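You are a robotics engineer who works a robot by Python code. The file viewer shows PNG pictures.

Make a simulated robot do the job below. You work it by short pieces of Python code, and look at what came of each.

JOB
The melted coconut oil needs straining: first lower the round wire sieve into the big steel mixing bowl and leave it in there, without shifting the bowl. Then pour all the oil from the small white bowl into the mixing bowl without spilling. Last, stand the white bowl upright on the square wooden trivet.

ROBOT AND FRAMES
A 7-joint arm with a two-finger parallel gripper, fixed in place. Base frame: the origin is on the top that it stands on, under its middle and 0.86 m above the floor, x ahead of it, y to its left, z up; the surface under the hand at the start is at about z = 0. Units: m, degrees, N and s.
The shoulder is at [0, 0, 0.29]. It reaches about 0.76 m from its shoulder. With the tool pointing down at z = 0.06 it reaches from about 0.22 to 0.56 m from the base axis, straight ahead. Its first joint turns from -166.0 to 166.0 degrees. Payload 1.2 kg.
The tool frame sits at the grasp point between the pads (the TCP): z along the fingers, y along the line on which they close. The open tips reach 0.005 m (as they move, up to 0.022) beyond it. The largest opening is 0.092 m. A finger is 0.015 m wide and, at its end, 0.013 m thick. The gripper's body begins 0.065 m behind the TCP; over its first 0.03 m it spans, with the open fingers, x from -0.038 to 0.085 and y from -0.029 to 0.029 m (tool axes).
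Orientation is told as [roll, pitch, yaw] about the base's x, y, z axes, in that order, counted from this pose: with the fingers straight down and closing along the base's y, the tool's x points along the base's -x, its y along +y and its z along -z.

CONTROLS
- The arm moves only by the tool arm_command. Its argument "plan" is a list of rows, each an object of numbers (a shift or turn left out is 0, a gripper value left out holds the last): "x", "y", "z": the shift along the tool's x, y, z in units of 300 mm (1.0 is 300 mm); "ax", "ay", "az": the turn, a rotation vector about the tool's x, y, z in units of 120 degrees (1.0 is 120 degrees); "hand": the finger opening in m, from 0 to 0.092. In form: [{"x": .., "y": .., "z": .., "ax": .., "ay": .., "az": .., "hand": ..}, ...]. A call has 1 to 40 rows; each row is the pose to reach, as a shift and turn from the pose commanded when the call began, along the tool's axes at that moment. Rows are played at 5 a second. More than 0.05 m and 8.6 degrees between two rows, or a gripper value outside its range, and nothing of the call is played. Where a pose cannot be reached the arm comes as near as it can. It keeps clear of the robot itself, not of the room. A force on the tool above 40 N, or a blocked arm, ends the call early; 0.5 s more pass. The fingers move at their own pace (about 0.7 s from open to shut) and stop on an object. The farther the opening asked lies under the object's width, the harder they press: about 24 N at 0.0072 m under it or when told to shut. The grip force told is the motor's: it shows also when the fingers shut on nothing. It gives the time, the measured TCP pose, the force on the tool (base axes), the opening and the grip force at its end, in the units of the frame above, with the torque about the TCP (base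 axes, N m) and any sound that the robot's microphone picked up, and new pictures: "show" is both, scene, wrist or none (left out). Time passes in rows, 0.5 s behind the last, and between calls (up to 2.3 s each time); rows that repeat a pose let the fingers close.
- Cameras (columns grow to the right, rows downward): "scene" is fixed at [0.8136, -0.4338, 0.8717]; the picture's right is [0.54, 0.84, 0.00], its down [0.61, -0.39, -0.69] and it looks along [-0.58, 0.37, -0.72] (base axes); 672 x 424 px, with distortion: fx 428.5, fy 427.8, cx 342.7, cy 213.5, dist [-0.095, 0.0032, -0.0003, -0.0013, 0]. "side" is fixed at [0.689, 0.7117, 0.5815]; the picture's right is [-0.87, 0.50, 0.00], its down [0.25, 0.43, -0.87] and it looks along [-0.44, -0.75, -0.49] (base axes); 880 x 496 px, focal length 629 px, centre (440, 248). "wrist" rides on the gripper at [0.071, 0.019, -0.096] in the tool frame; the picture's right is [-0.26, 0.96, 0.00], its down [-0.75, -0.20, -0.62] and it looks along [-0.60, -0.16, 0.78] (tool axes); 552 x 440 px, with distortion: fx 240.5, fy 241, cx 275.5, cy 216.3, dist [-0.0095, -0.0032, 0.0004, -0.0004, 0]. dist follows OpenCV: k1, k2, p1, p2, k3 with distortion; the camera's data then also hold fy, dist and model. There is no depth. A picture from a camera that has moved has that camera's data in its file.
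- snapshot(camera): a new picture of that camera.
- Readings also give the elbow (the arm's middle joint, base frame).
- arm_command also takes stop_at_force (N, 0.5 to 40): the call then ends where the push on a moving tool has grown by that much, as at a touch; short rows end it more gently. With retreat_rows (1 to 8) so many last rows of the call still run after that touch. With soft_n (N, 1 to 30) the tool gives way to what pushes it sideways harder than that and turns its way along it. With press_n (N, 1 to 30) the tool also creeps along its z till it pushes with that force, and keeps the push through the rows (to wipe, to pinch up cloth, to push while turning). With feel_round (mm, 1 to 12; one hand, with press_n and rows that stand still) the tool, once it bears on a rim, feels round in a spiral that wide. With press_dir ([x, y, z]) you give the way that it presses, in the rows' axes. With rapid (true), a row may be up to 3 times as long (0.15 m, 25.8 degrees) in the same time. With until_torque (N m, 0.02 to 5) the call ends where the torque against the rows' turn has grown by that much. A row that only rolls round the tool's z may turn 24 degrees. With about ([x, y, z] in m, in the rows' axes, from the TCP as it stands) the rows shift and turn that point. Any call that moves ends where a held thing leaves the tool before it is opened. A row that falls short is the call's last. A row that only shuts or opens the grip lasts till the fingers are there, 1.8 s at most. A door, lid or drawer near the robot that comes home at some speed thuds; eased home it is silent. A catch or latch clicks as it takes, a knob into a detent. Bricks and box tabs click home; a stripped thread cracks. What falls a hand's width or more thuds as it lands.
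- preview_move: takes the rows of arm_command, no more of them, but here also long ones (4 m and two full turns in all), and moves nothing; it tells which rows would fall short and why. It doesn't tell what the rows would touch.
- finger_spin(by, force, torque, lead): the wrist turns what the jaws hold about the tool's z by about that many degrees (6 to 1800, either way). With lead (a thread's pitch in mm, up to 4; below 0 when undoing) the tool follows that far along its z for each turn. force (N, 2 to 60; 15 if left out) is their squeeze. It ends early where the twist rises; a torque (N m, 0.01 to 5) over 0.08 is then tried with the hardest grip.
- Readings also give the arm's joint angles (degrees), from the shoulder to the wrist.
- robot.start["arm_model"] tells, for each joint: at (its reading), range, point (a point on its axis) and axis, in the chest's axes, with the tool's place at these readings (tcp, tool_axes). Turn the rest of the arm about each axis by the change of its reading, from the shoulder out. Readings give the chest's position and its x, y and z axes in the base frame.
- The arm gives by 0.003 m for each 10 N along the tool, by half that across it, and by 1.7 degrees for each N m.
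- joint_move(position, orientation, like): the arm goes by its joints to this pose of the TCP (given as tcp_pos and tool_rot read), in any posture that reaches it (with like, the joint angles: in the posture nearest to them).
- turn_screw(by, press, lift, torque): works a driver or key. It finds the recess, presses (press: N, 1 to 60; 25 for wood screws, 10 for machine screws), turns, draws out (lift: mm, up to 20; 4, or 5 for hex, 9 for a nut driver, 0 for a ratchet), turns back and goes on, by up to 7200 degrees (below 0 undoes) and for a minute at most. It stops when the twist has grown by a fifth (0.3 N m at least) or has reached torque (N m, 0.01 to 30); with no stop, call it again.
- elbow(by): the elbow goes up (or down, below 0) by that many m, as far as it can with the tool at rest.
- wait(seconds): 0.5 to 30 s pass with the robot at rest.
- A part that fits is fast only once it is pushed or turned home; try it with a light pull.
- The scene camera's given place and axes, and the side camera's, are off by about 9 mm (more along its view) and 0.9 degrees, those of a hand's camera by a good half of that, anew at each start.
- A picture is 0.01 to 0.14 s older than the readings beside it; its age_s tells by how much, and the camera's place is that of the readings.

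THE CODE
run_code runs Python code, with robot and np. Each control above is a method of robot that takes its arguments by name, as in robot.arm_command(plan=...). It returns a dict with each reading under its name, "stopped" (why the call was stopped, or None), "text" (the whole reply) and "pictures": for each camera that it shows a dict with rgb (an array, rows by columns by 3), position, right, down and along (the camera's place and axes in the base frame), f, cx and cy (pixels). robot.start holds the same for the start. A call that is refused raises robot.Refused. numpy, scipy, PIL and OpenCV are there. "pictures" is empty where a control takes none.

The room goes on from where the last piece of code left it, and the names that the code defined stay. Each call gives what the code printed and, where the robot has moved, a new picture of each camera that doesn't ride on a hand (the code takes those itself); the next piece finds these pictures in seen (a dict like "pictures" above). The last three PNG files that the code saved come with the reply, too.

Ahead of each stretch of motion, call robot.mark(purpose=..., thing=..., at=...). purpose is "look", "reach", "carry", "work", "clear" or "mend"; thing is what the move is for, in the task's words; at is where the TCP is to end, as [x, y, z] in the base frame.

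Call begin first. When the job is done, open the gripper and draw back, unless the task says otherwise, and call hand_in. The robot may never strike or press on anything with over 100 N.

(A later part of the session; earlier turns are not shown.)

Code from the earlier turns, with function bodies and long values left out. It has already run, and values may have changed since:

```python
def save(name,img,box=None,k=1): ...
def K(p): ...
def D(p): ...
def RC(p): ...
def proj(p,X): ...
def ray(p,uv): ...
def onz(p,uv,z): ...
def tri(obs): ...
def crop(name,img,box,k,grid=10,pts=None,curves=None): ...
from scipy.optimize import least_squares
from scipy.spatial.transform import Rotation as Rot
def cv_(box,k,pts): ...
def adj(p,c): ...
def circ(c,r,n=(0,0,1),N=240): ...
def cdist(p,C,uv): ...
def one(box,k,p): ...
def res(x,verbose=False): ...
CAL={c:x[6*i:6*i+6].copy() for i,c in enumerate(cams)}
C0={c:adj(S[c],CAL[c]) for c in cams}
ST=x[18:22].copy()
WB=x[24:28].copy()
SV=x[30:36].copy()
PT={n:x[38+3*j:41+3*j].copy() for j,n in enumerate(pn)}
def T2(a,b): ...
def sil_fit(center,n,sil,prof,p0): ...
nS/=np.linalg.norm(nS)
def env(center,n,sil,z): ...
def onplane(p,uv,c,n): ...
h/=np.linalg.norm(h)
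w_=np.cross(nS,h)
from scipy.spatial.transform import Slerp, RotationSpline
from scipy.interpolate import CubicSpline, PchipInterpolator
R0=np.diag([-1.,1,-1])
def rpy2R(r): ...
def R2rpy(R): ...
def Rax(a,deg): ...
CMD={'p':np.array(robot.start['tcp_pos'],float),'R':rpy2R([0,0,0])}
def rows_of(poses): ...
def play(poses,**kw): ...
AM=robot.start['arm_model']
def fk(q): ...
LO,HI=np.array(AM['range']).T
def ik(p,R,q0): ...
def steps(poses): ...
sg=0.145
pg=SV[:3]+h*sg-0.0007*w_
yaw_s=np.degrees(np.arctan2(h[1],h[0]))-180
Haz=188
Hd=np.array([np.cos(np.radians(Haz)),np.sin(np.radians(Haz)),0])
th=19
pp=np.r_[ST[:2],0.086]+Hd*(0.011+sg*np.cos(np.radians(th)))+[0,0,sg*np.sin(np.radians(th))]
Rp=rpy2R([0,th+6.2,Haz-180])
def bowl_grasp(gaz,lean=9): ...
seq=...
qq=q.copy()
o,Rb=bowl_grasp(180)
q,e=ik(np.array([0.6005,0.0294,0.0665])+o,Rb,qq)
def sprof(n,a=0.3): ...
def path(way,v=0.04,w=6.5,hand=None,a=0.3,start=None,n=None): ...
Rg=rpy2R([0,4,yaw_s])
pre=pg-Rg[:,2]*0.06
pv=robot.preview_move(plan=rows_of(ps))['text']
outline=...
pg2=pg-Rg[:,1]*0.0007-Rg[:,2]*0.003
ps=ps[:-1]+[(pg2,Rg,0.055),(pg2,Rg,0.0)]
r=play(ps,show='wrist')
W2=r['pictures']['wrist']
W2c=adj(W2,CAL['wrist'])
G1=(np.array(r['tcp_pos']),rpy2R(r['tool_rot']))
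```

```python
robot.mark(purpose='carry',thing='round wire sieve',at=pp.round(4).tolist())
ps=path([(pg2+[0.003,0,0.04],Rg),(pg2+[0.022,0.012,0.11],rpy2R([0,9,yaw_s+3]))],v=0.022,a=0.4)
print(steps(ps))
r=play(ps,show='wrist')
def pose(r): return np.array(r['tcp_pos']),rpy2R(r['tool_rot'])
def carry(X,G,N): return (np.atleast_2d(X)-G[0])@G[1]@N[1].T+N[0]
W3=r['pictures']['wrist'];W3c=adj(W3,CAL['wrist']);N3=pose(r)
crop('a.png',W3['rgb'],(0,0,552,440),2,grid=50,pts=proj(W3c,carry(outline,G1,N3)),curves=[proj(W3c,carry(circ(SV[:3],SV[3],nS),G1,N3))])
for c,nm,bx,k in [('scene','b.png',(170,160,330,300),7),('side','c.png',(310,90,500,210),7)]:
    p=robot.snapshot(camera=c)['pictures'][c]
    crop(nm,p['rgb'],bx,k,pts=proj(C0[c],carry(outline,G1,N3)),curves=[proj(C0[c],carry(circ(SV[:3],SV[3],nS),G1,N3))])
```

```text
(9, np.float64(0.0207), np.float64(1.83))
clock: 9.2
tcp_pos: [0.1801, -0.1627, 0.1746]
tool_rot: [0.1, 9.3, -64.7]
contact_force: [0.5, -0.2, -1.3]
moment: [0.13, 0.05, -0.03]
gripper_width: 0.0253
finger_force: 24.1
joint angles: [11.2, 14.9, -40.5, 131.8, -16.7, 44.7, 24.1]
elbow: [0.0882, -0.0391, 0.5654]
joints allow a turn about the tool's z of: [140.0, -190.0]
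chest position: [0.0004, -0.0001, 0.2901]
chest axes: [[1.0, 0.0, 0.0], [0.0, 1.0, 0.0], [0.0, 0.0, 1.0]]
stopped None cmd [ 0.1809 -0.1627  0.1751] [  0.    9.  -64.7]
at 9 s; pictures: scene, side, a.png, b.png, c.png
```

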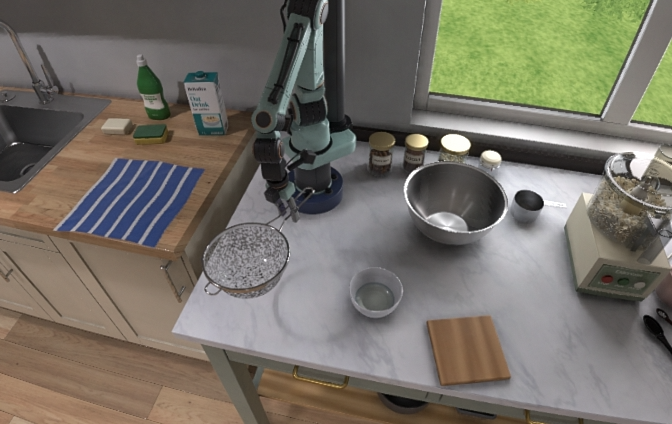

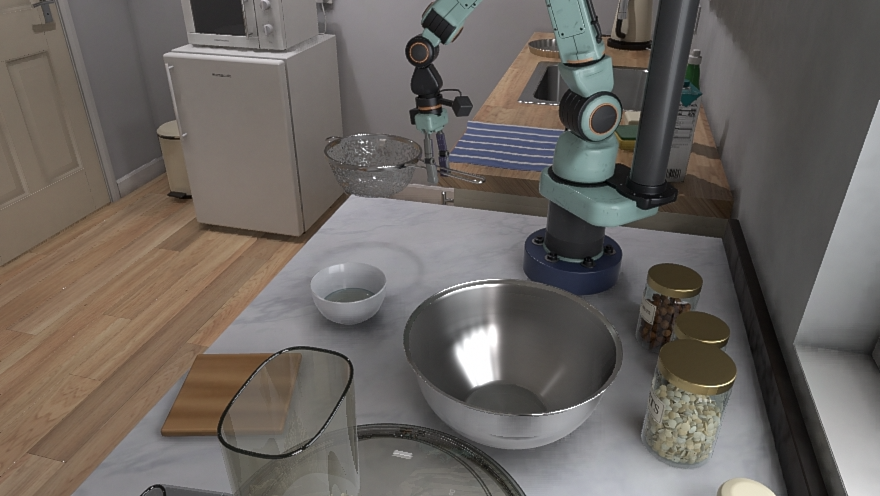

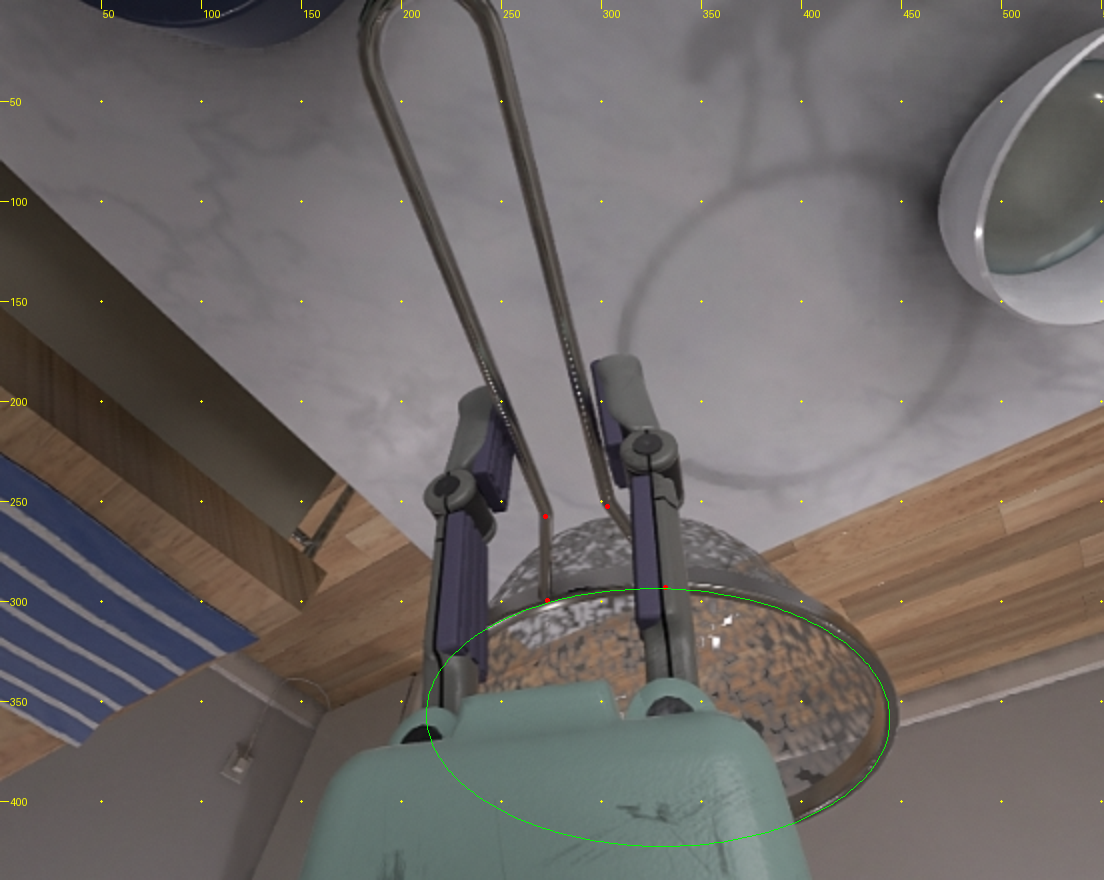

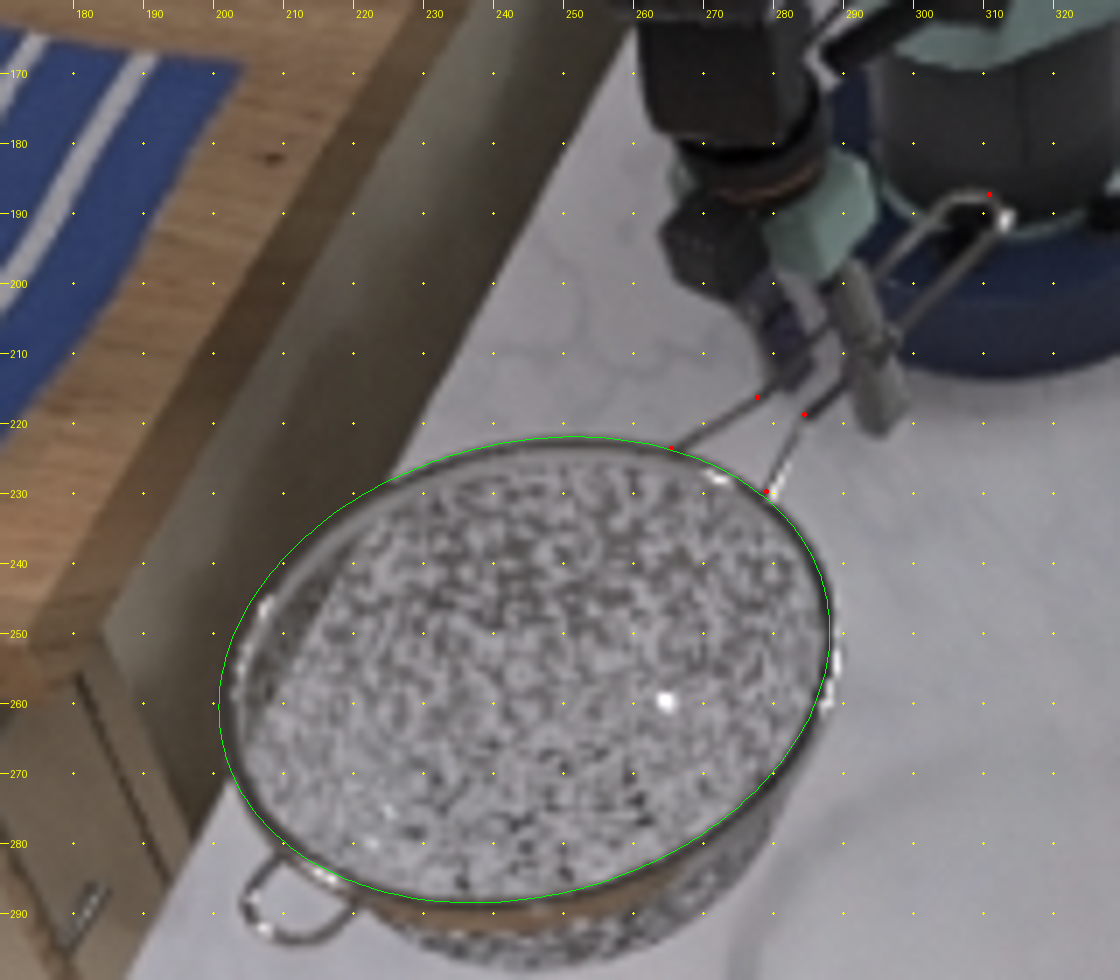

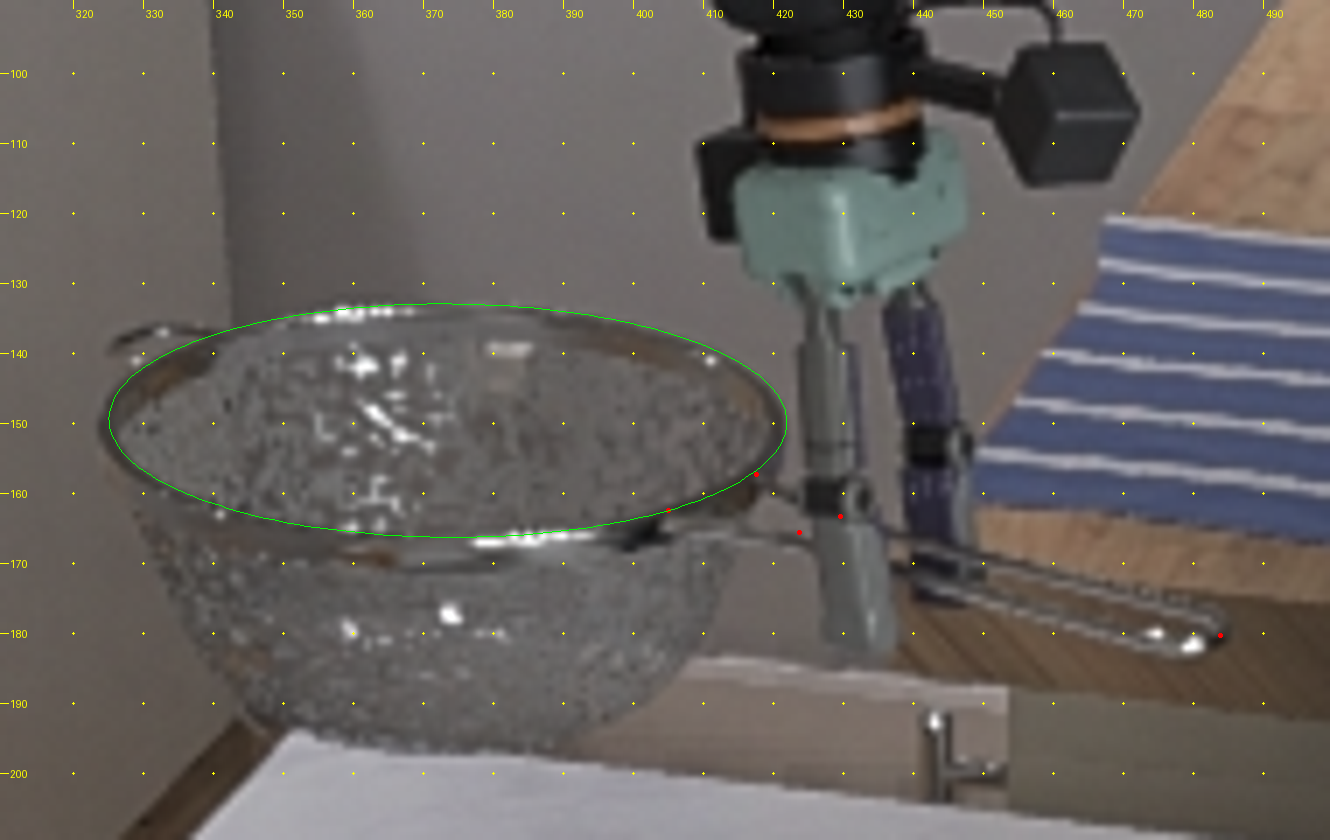

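```python
RS0=np.c_[h,w_,nS]
Rts=G1[1].T@RS0; pts_=G1[1].T@(SV[:3]-G1[0])+[0,0.0015,0.0005]
print(pts_,Rot.from_matrix(Rts@np.diag([1,-1,-1])).as_euler('xyz',degrees=True))
ang=np.linspace(0,2*np.pi,48,endpoint=False)
sprofile=[(0.0905,0),(0.087,-0.008),(0.083,-0.024),(0.076,-0.04),(0.068,-0.056),(0.062,-0.064),(0.053,-0.072),(0.035,-0.076),(0.0,-0.078)]
basket=np.concatenate([np.c_[r_*np.cos(ang),r_*np.sin(ang),np.full(48,z_)] for r_,z_ in sprofile])
ear=np.array([[-0.114,0,0],[-0.109,0.013,0],[-0.109,-0.013,0]])
hd=np.array([[s,y,-0.002] for s in np.linspace(0.09,0.238,150) for y in(-0.013,0.013)])
fing=np.array([[a,b,c] for a in(-.0075,.0075) for b in(-.035,-.013,.013,.035) for c in np.linspace(-0.06,0.022,40)])
stp=np.array([(0,0.003),(0.056,0.003),(0.070,0.0127),(0.081,0.0227),(0.090,0.0327),(0.099,0.0427),(0.1055,0.0527),(0.110,0.0627),(0.113,0.0727),(0.118,0.095),(0.1225,0.1227),(0.130,0.1227)])
def dsteel(X):
    Q=np.c_[np.linalg.norm(X[:,:2]-ST[:2],axis=1),X[:,2]]
    A=stp[:-1];E=np.diff(stp,axis=0);W=Q[:,None]-A
    t=np.clip((W*E).sum(2)/(E*E).sum(1),0,1);d=np.linalg.norm(W-t[...,None]*E,axis=2);i=d.argmin(1);j=np.arange(len(Q))
    s=np.sign(E[i,0]*W[j,i,1]-E[i,1]*W[j,i,0]);s=np.where(Q[:,0]>0.130,1,s)
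    return d[j,i]*s
def sv_pose(cx,cz,th,az=Haz,c=None):
    Hd=np.array([np.cos(np.radians(az)),np.sin(np.radians(az)),0])
    Rs=Rax([0,0,1],az)@Rax([0,1,0],-th);cc=np.r_[ST[:2] if c is None else c,cz]+Hd*cx
    R=Rs@Rts.T;return cc-R@pts_,R
def clr(P):
    f=lambda X:(X@Rts.T+pts_)@P[1].T+P[0]
    tipw=f(hd)[-1]
    return [round(dsteel(f(X)).min()*1000,1) for X in(basket,ear,hd)]+[round(dsteel(fing@P[1].T+P[0]).min()*1000,1)],tipw.round(3),round(np.linalg.norm(tipw[:2]),3)
for cx,cz,th in[(0.006,0.088,17.5),(0.009,0.088,18),(0.011,0.088,18.5),(0.011,0.089,18.5),(0.014,0.089,19)]: print(cx,cz,th,clr(sv_pose(cx,cz,th)))
FIN=sv_pose(0.010,0.088,18.3);print(FIN[0],R2rpy(FIN[1]))
way=[sv_pose(0,0.225,7,145,c=[0.375,-0.09]),sv_pose(0,0.24,14,177,c=[0.35,0.16]),sv_pose(0.008,0.19,17.5,187),sv_pose(0.010,0.108,18.3)]
ps=path(way,v=0.036,w=6,a=0.25)
print(steps(ps))
for P in ps: print(P[0].round(3),clr(P))
print(robot.preview_move(plan=rows_of(ps))['text'])
```

```text
[-0.1425  0.0002 -0.0223] [ -1.6879 -10.4002   0.0752]
0.006 0.088 17.5 ([np.float64(0.4), np.float64(2.9), np.float64(-0.0), np.float64(9.7)], array([0.08 , 0.192, 0.158]), np.float64(0.208))
0.009 0.088 18 ([np.float64(0.1), np.float64(5.1), np.float64(0.1), np.float64(12.5)], array([0.077, 0.191, 0.16 ]), np.float64(0.206))
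0.011 0.088 18.5 ([np.float64(-0.1), np.float64(6.6), np.float64(0.4), np.float64(14.5)], array([0.076, 0.191, 0.162]), np.float64(0.206))
0.011 0.089 18.5 ([np.float64(0.9), np.float64(7.1), np.float64(1.2), np.float64(15.0)], array([0.076, 0.191, 0.163]), np.float64(0.206))
0.014 0.089 19 ([np.float64(0.7), np.float64(9.4), np.float64(1.2), np.float64(17.8)], array([0.074, 0.191, 0.165]), np.float64(0.204))
[0.1649 0.2165 0.1369] [-1.7859 28.6977  7.7384]
(21, np.float64(0.035), np.float64(5.85))
[ 0.182 -0.161  0.176] ([np.float64(316.2), np.float64(494.2), np.float64(219.7), np.float64(258.7)], array([ 0.13 , -0.082,  0.168]), np.float64(0.154))
[ 0.187 -0.156  0.179] ([np.float64(309.8), np.float64(487.1), np.float64(215.1), np.float64(252.6)], array([ 0.134, -0.078,  0.171]), np.float64(0.155))
[ 0.197 -0.145  0.186] ([np.float64(295.7), np.float64(471.4), np.float64(205.4), np.float64(239.4)], array([ 0.141, -0.069,  0.179]), np.float64(0.157))
[ 0.212 -0.126  0.197] ([np.float64(273.3), np.float64(446.3), np.float64(191.5), np.float64(219.0)], array([ 0.151, -0.053,  0.192]), np.float64(0.16))
[ 0.229 -0.101  0.21 ] ([np.float64(244.7), np.float64(413.6), np.float64(176.8), np.float64(194.6)], array([ 0.162, -0.034,  0.208]), np.float64(0.166))
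[ 0.244 -0.072  0.224] ([np.float64(212.3), np.float64(377.1), np.float64(165.2), np.float64(170.7)], array([ 0.171, -0.012,  0.224]), np.float64(0.171))
[ 0.254 -0.042  0.236] ([np.float64(179.7), np.float64(339.5), np.float64(158.5), np.float64(150.5)], array([0.175, 0.01 , 0.239]), np.float64(0.175))
[ 0.258 -0.012  0.245] ([np.float64(145.7), np.float64(300.6), np.float64(155.1), np.float64(135.0)], array([0.174, 0.032, 0.251]), np.float64(0.177))
[0.256 0.018 0.253] ([np.float64(111.1), np.float64(260.2), np.float64(149.1), np.float64(123.3)], array([0.169, 0.054, 0.261]), np.float64(0.177))
[0.251 0.05  0.261] ([np.float64(78.9), np.float64(219.4), np.float64(140.6), np.float64(118.5)], array([0.161, 0.077, 0.271]), np.float64(0.178))
[0.243 0.082 0.268] ([np.float64(53.4), np.float64(179.7), np.float64(133.3), np.float64(121.2)], array([0.151, 0.099, 0.279]), np.float64(0.181))
[0.233 0.113 0.274] ([np.float64(42.2), np.float64(143.3), np.float64(134.5), np.float64(127.2)], array([0.14 , 0.122, 0.287]), np.float64(0.185))
[0.221 0.145 0.278] ([np.float64(37.1), np.float64(113.1), np.float64(137.2), np.float64(131.4)], array([0.128, 0.144, 0.293]), np.float64(0.192))
[0.206 0.175 0.278] ([np.float64(35.8), np.float64(90.8), np.float64(139.1), np.float64(131.5)], array([0.114, 0.165, 0.295]), np.float64(0.2))
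[0.185 0.2   0.265] ([np.float64(46.0), np.float64(68.1), np.float64(127.4), np.float64(118.6)], array([0.094, 0.183, 0.286]), np.float64(0.206))
[0.167 0.218 0.243] ([np.float64(47.8), np.float64(44.4), np.float64(102.1), np.float64(98.1)], array([0.078, 0.195, 0.265]), np.float64(0.21))
[0.165 0.219 0.21 ] ([np.float64(32.1), np.float64(23.4), np.float64(69.5), np.float64(66.6)], array([0.077, 0.194, 0.233]), np.float64(0.209))
[0.165 0.218 0.183] ([np.float64(27.1), np.float64(19.7), np.float64(44.2), np.float64(42.3)], array([0.077, 0.193, 0.207]), np.float64(0.208))
[0.165 0.217 0.166] ([np.float64(23.3), np.float64(16.3), np.float64(28.2), np.float64(28.8)], array([0.077, 0.192, 0.19 ]), np.float64(0.207))
[0.165 0.217 0.159] ([np.float64(21.6), np.float64(14.6), np.float64(21.0), np.float64(24.1)], array([0.077, 0.191, 0.183]), np.float64(0.206))
[0.165 0.216 0.157] ([np.float64(20.0), np.float64(14.0), np.float64(19.1), np.float64(23.1)], array([0.077, 0.191, 0.181]), np.float64(0.206))
every row is in reach
at 9 s; pictures: scene, side
```

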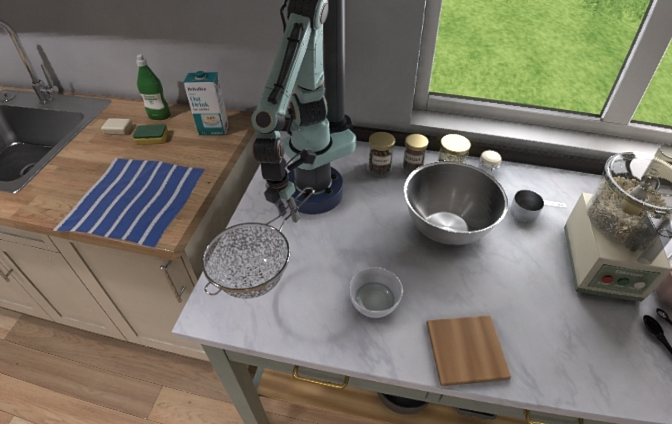

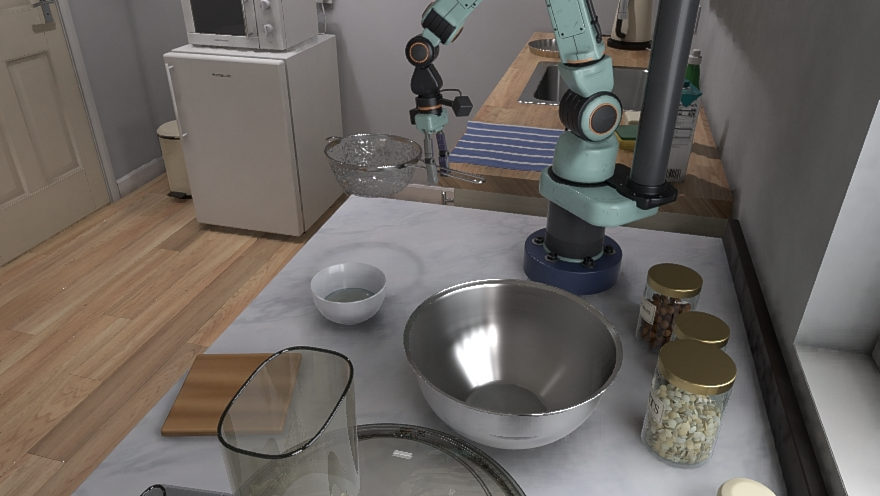

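```python
robot.mark(purpose='carry',thing='round wire sieve',at=FIN[0].round(4).tolist())
ps=path(way,v=0.032,w=6,a=0.27)
r=play(ps,show='wrist')
def svw(X,P): return (X@Rts.T+pts_)@P[1].T+P[0]
ring=circ([0,0,0],SV[3])
def look_steel(r):
    N=pose(r)
    W=robot.snapshot(camera='wrist')['pictures']['wrist'];Wc=adj(W,CAL['wrist'])
    crop('a.png',W['rgb'],(0,0,552,440),2,grid=50,curves=[proj(Wc,svw(ring,N)),proj(Wc,circ(ST[:3],ST[3]))])
    for c,nm,bx,k in [('scene','b.png',(350,110,530,255),6),('side','c.png',(390,210,680,460),4)]:
        p=robot.snapshot(camera=c)['pictures'][c]
        crop(nm,p['rgb'],bx,k,grid=20,curves=[proj(C0[c],svw(ring,N)),proj(C0[c],circ(ST[:3],ST[3]))])
look_steel(r)
```

```text
clock: 14.4
tcp_pos: [0.1653, 0.2178, 0.1573]
tool_rot: [-2.1, 28.8, 7.5]
contact_force: [0.8, -0.4, -1.4]
moment: [-0.01, 0.07, 0.02]
gripper_width: 0.0253
finger_force: 23.9
joint angles: [-39.4, 29.8, -0.8, 114.6, -26.0, 59.2, 50.1]
elbow: [0.1327, 0.1053, 0.5275]
joints allow a turn about the tool's z of: [130.0, -230.0]
chest position: [0.0004, -0.0001, 0.2901]
chest axes: [[1.0, 0.0, 0.0], [0.0, 1.0, 0.0], [0.0, 0.0, 1.0]]
stopped None cmd [0.1649 0.2165 0.1569] [-1.8 28.7  7.7]
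at 14 s; pictures: scene, side, a.png, b.png, c.png
```

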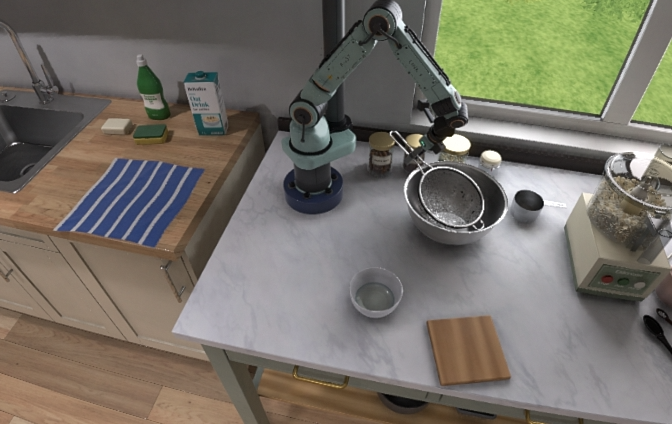

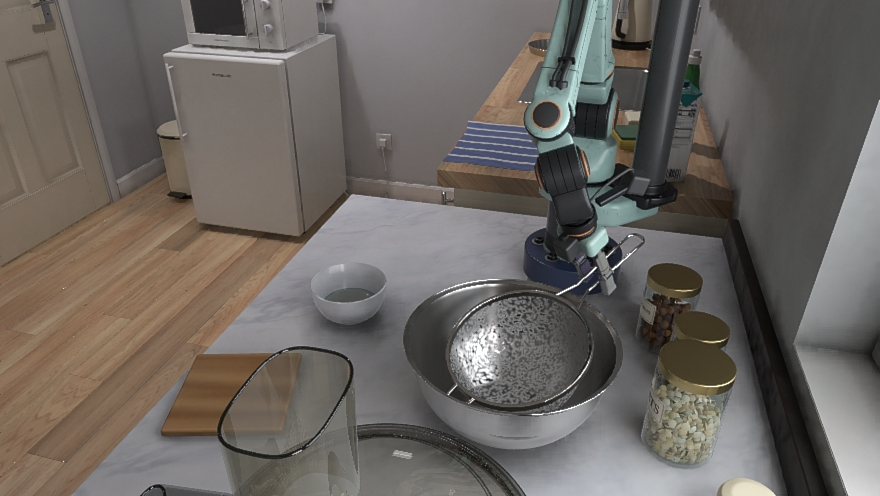

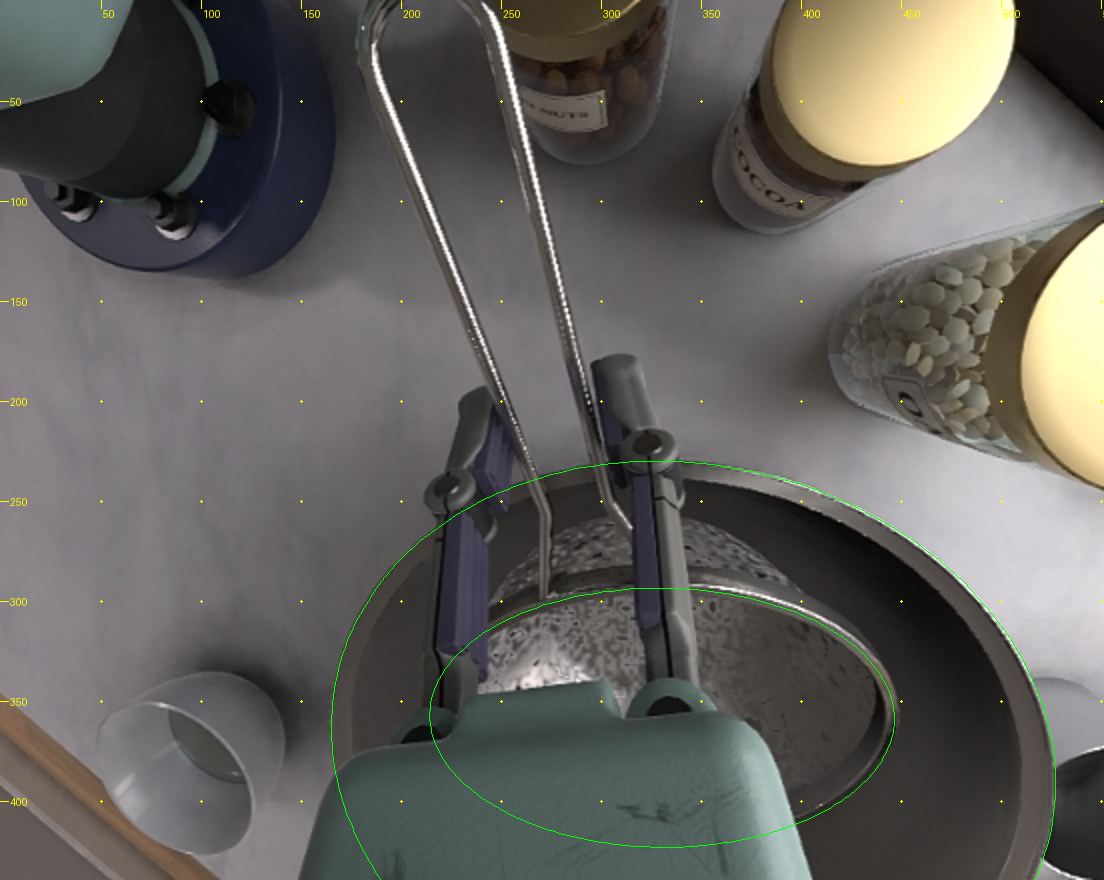

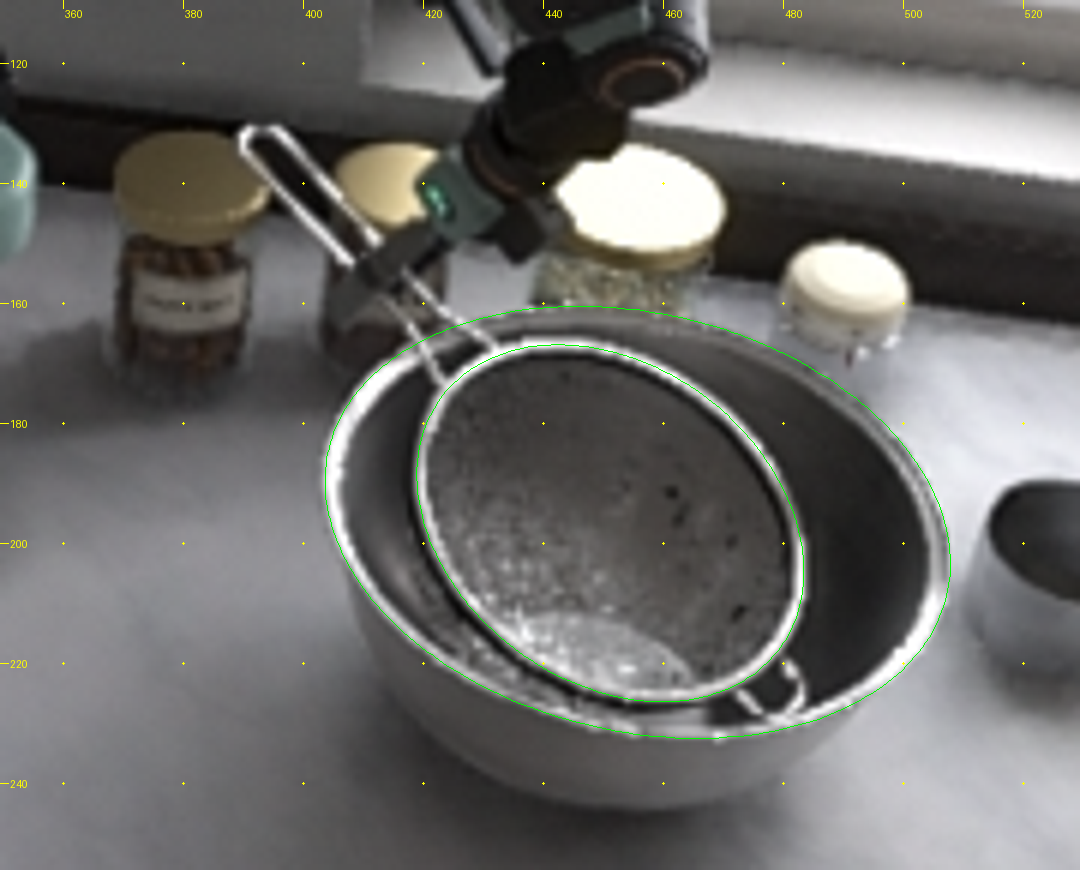

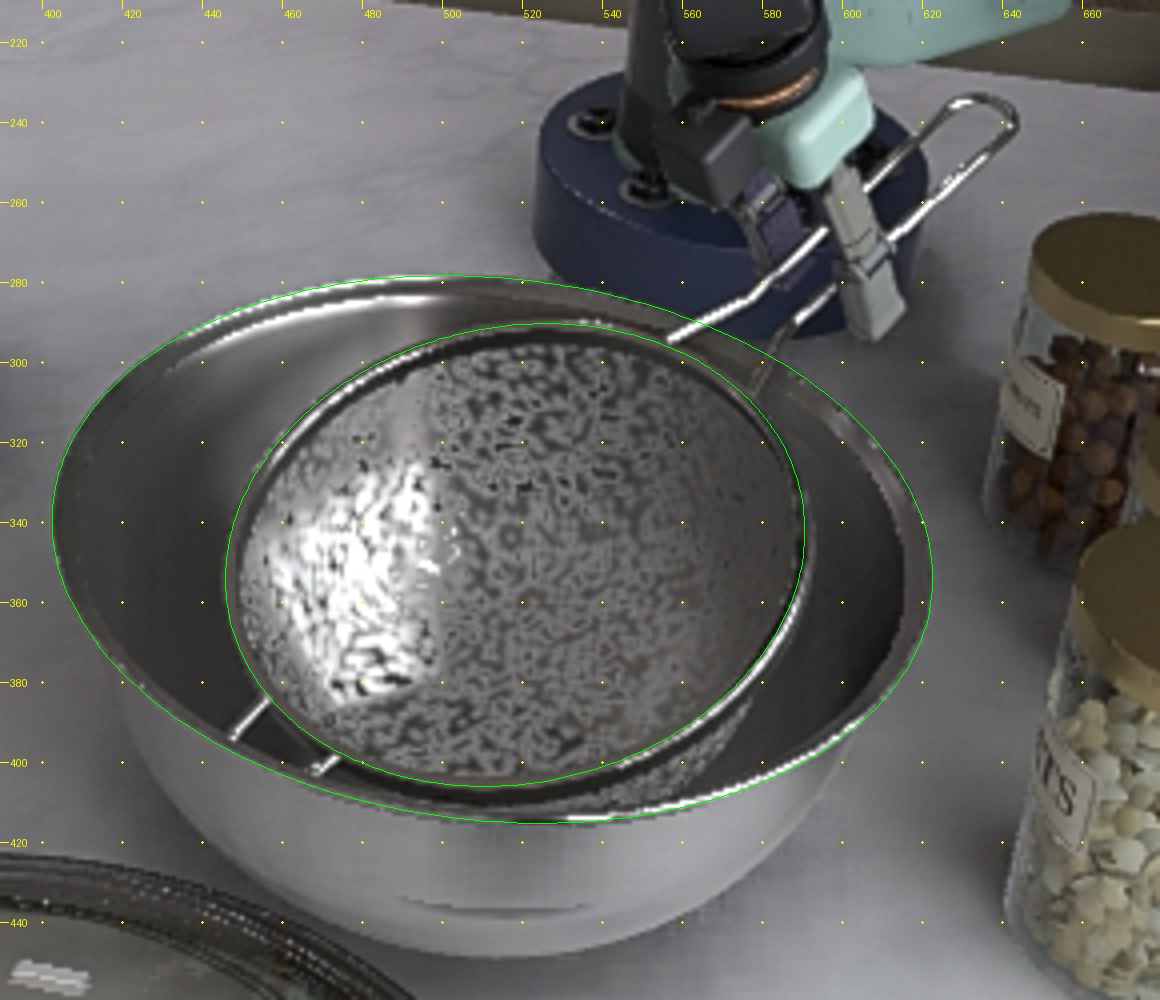

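```python
dz=np.cumsum([.004,.004,.004,.003,.002,.002,.002,.002,.002,.002])
ps=[(CMD['p']-[0,0,d],CMD['R']) for d in dz]
r=play(ps,stop_at_force=2.0)
look_steel(r)
```

```text
clock: 16.4
tcp_pos: [0.1635, 0.2161, 0.1391]
tool_rot: [-2.1, 28.9, 7.5]
contact_force: [-0.6, 0.3, -0.9]
moment: [-0.04, 0.12, 0.03]
gripper_width: 0.0253
finger_force: 24.0
joint angles: [-40.0, 32.5, -1.3, 115.2, -24.5, 56.1, 48.2]
elbow: [0.1402, 0.1147, 0.5158]
joints allow a turn about the tool's z of: [130.0, -230.0]
chest position: [0.0004, -0.0001, 0.2901]
chest axes: [[1.0, 0.0, 0.0], [0.0, 1.0, 0.0], [0.0, 0.0, 1.0]]
stopped in row 8: the force on the tool changed by as much as was asked; the commanded pose now lies on the row's line, as far along as the tool got
stopped stopped in row 8: the force on the tool changed by as much as was asked; the commanded pose now lies on the row's line, as far along as the tool got cmd [0.1635 0.2161 0.1391] [-2.1 28.9  7.5]
at 16 s; pictures: scene, side, a.png, b.png, c.png
```

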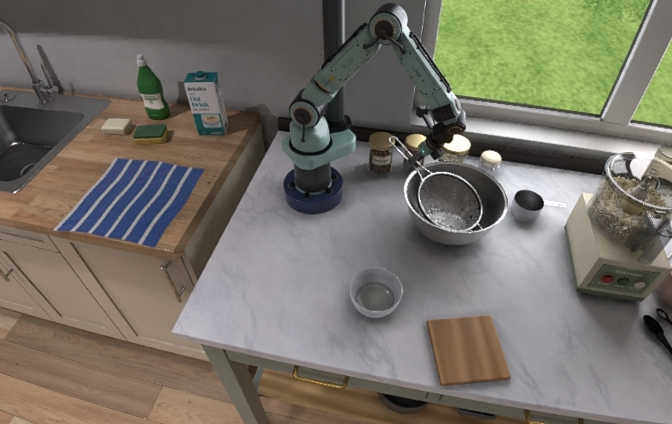

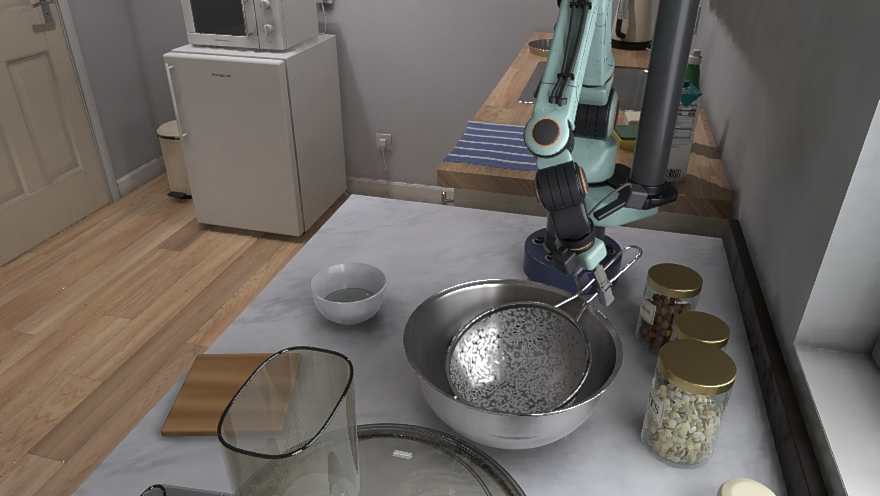

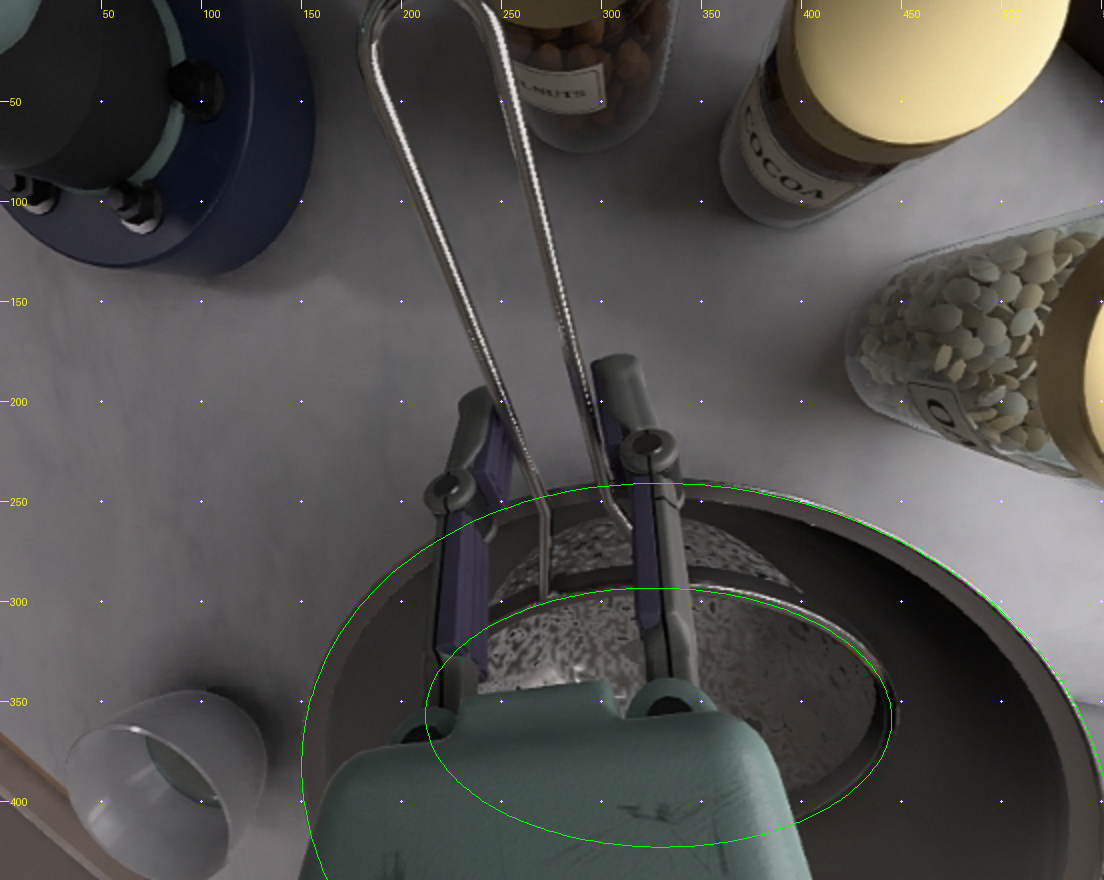

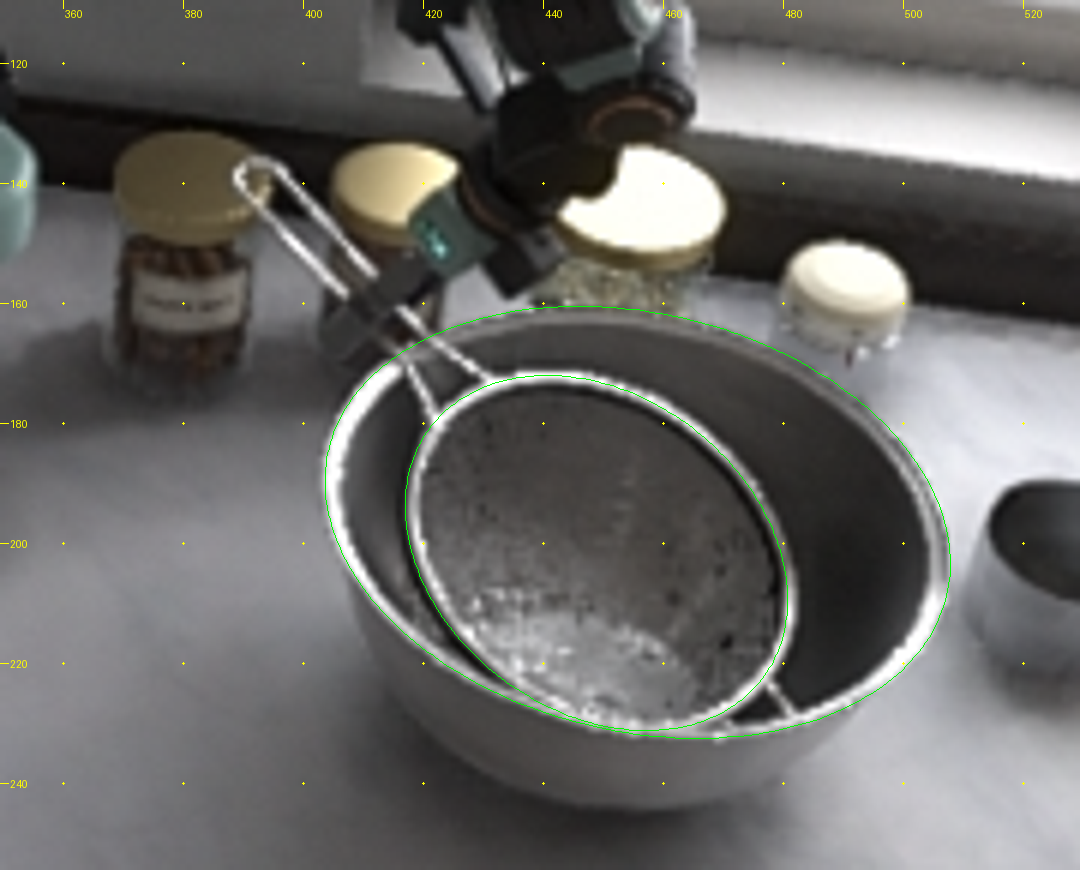

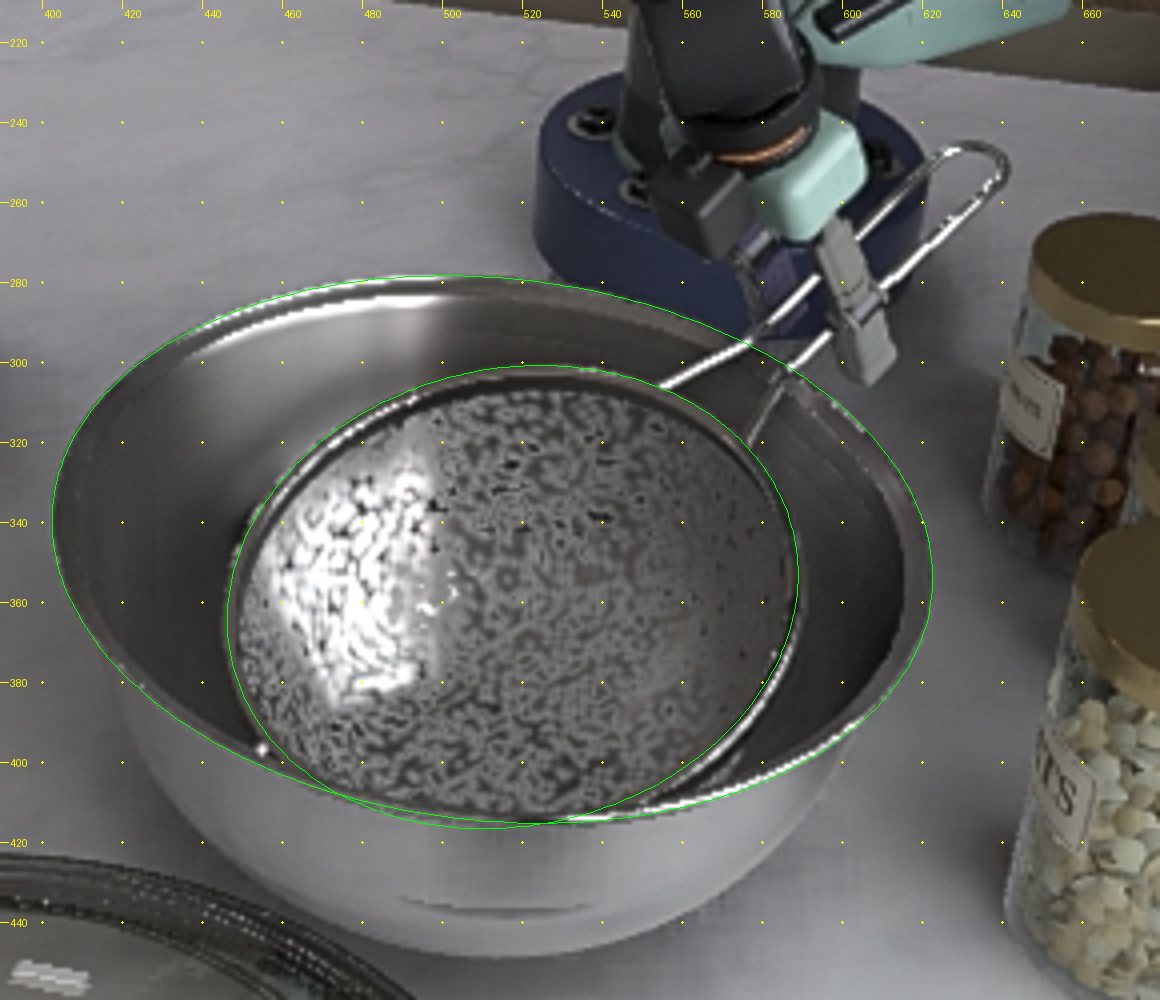

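```python
CMD['p']=np.array([FIN[0][0],FIN[0][1],0.1391]);CMD['R']=FIN[1].copy()
p0,Rr=CMD['p'].copy(),CMD['R'].copy()
up=p0-Rr[:,2]*0.05+[0,0,0.01]
gaz=175
o,Rb=bowl_grasp(gaz,10)
pb=WB[:3]+o
preb=pb-Rb[:,2]*0.055
full=path([(up,Rr),(np.array([0.255,0.10,0.225]),Slerp([0,1],Rot.from_matrix([Rr,Rb]))(0.45).as_matrix()),(pb-Rb[:,2]*0.11+[-0.003,0.015,0],Slerp([0,1],Rot.from_matrix([Rr,Rb]))(0.95).as_matrix()),(preb,Rb)],v=0.042,w=8.2,a=0.2)
print(steps(full))
print([round(dsteel(fing@P[1].T+P[0]).min()*1000) for P in full])
pv=robot.preview_move(plan=rows_of(full))['text'];print(pv)
if 'every row' in pv:
    robot.mark(purpose='clear',thing='round wire sieve',at=up.round(4).tolist())
    r=play([(p0,Rr,0.034),(p0,Rr,0.044)]+path([(up,Rr)],v=0.02,a=0.3,hand=0.044))
    robot.mark(purpose='reach',thing='small white bowl',at=pb.round(4).tolist())
    sl=Slerp([0,1],Rot.from_matrix([Rr,Rb]))
    ps=path([(np.array([0.255,0.10,0.225]),sl(0.45).as_matrix()),(pb-Rb[:,2]*0.11+[-0.003,0.015,0],sl(0.95).as_matrix()),(preb,Rb)],v=0.042,w=8.2,a=0.22)
    r=play(ps,show='wrist')
    W=r['pictures']['wrist'];Wc=adj(W,CAL['wrist']);W4=W
    crop('a.png',W['rgb'],(0,0,552,440),2.5,grid=50,pts=proj(Wc,[pb]),curves=[proj(Wc,circ(WB[:3],WB[3])),proj(Wc,circ([WB[0],WB[1],0.0182],0.0452))])
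    for c,nm,bx,k in [('scene','b.png',(350,110,530,255),6),('side','c.png',(390,210,680,460),4)]:
        p=robot.snapshot(camera=c)['pictures'][c]
        crop(nm,p['rgb'],bx,k,grid=20,curves=[proj(C0[c],svw(ring,FIN)),proj(C0[c],circ(ST[:3],ST[3]))])
```

```text
(20, np.float64(0.0347), np.float64(7.92))
[15, 17, 35, 59, 69, 73, 76, 77, 78, 77, 77, 80, 86, 99, 116, 136, 152, 157, 159, 159]
every row is in reach
clock: 18.8
tcp_pos: [0.1888, 0.2196, 0.1928]
tool_rot: [-1.7, 28.7, 7.8]
contact_force: [-1.2, 0.1, 0.3]
moment: [-0.04, -0.03, 0.02]
gripper_width: 0.0435
finger_force: 0.1
joint angles: [-34.7, 28.1, 1.8, 107.8, -30.1, 67.7, 54.0]
elbow: [0.1333, 0.0933, 0.5339]
joints allow a turn about the tool's z of: [160.0, -240.0]
chest position: [0.0004, -0.0001, 0.2901]
chest axes: [[1.0, 0.0, 0.0], [0.0, 1.0, 0.0], [0.0, 0.0, 1.0]]
stopped None cmd [0.1884 0.2213 0.1929] [-1.8 28.7  7.7]
clock: 22.9
tcp_pos: [0.3278, -0.0621, 0.1099]
tool_rot: [10.0, -0.2, -94.7]
contact_force: [-0.3, -0.8, 0.7]
moment: [-0.01, 0.04, 0.0]
gripper_width: 0.0435
finger_force: 0.2
joint angles: [-5.9, 28.5, -22.6, 127.9, -12.3, 15.1, 85.9]
elbow: [0.161, 0.0047, 0.5321]
joints allow a turn about the tool's z of: [80.0, -260.0]
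chest position: [0.0004, -0.0001, 0.2901]
chest axes: [[1.0, 0.0, 0.0], [0.0, 1.0, 0.0], [0.0, 0.0, 1.0]]
stopped None cmd [ 0.3286 -0.0627  0.1105] [ 10.   0. -95.]
at 23 s; pictures: scene, side, a.png, b.png, c.png
```

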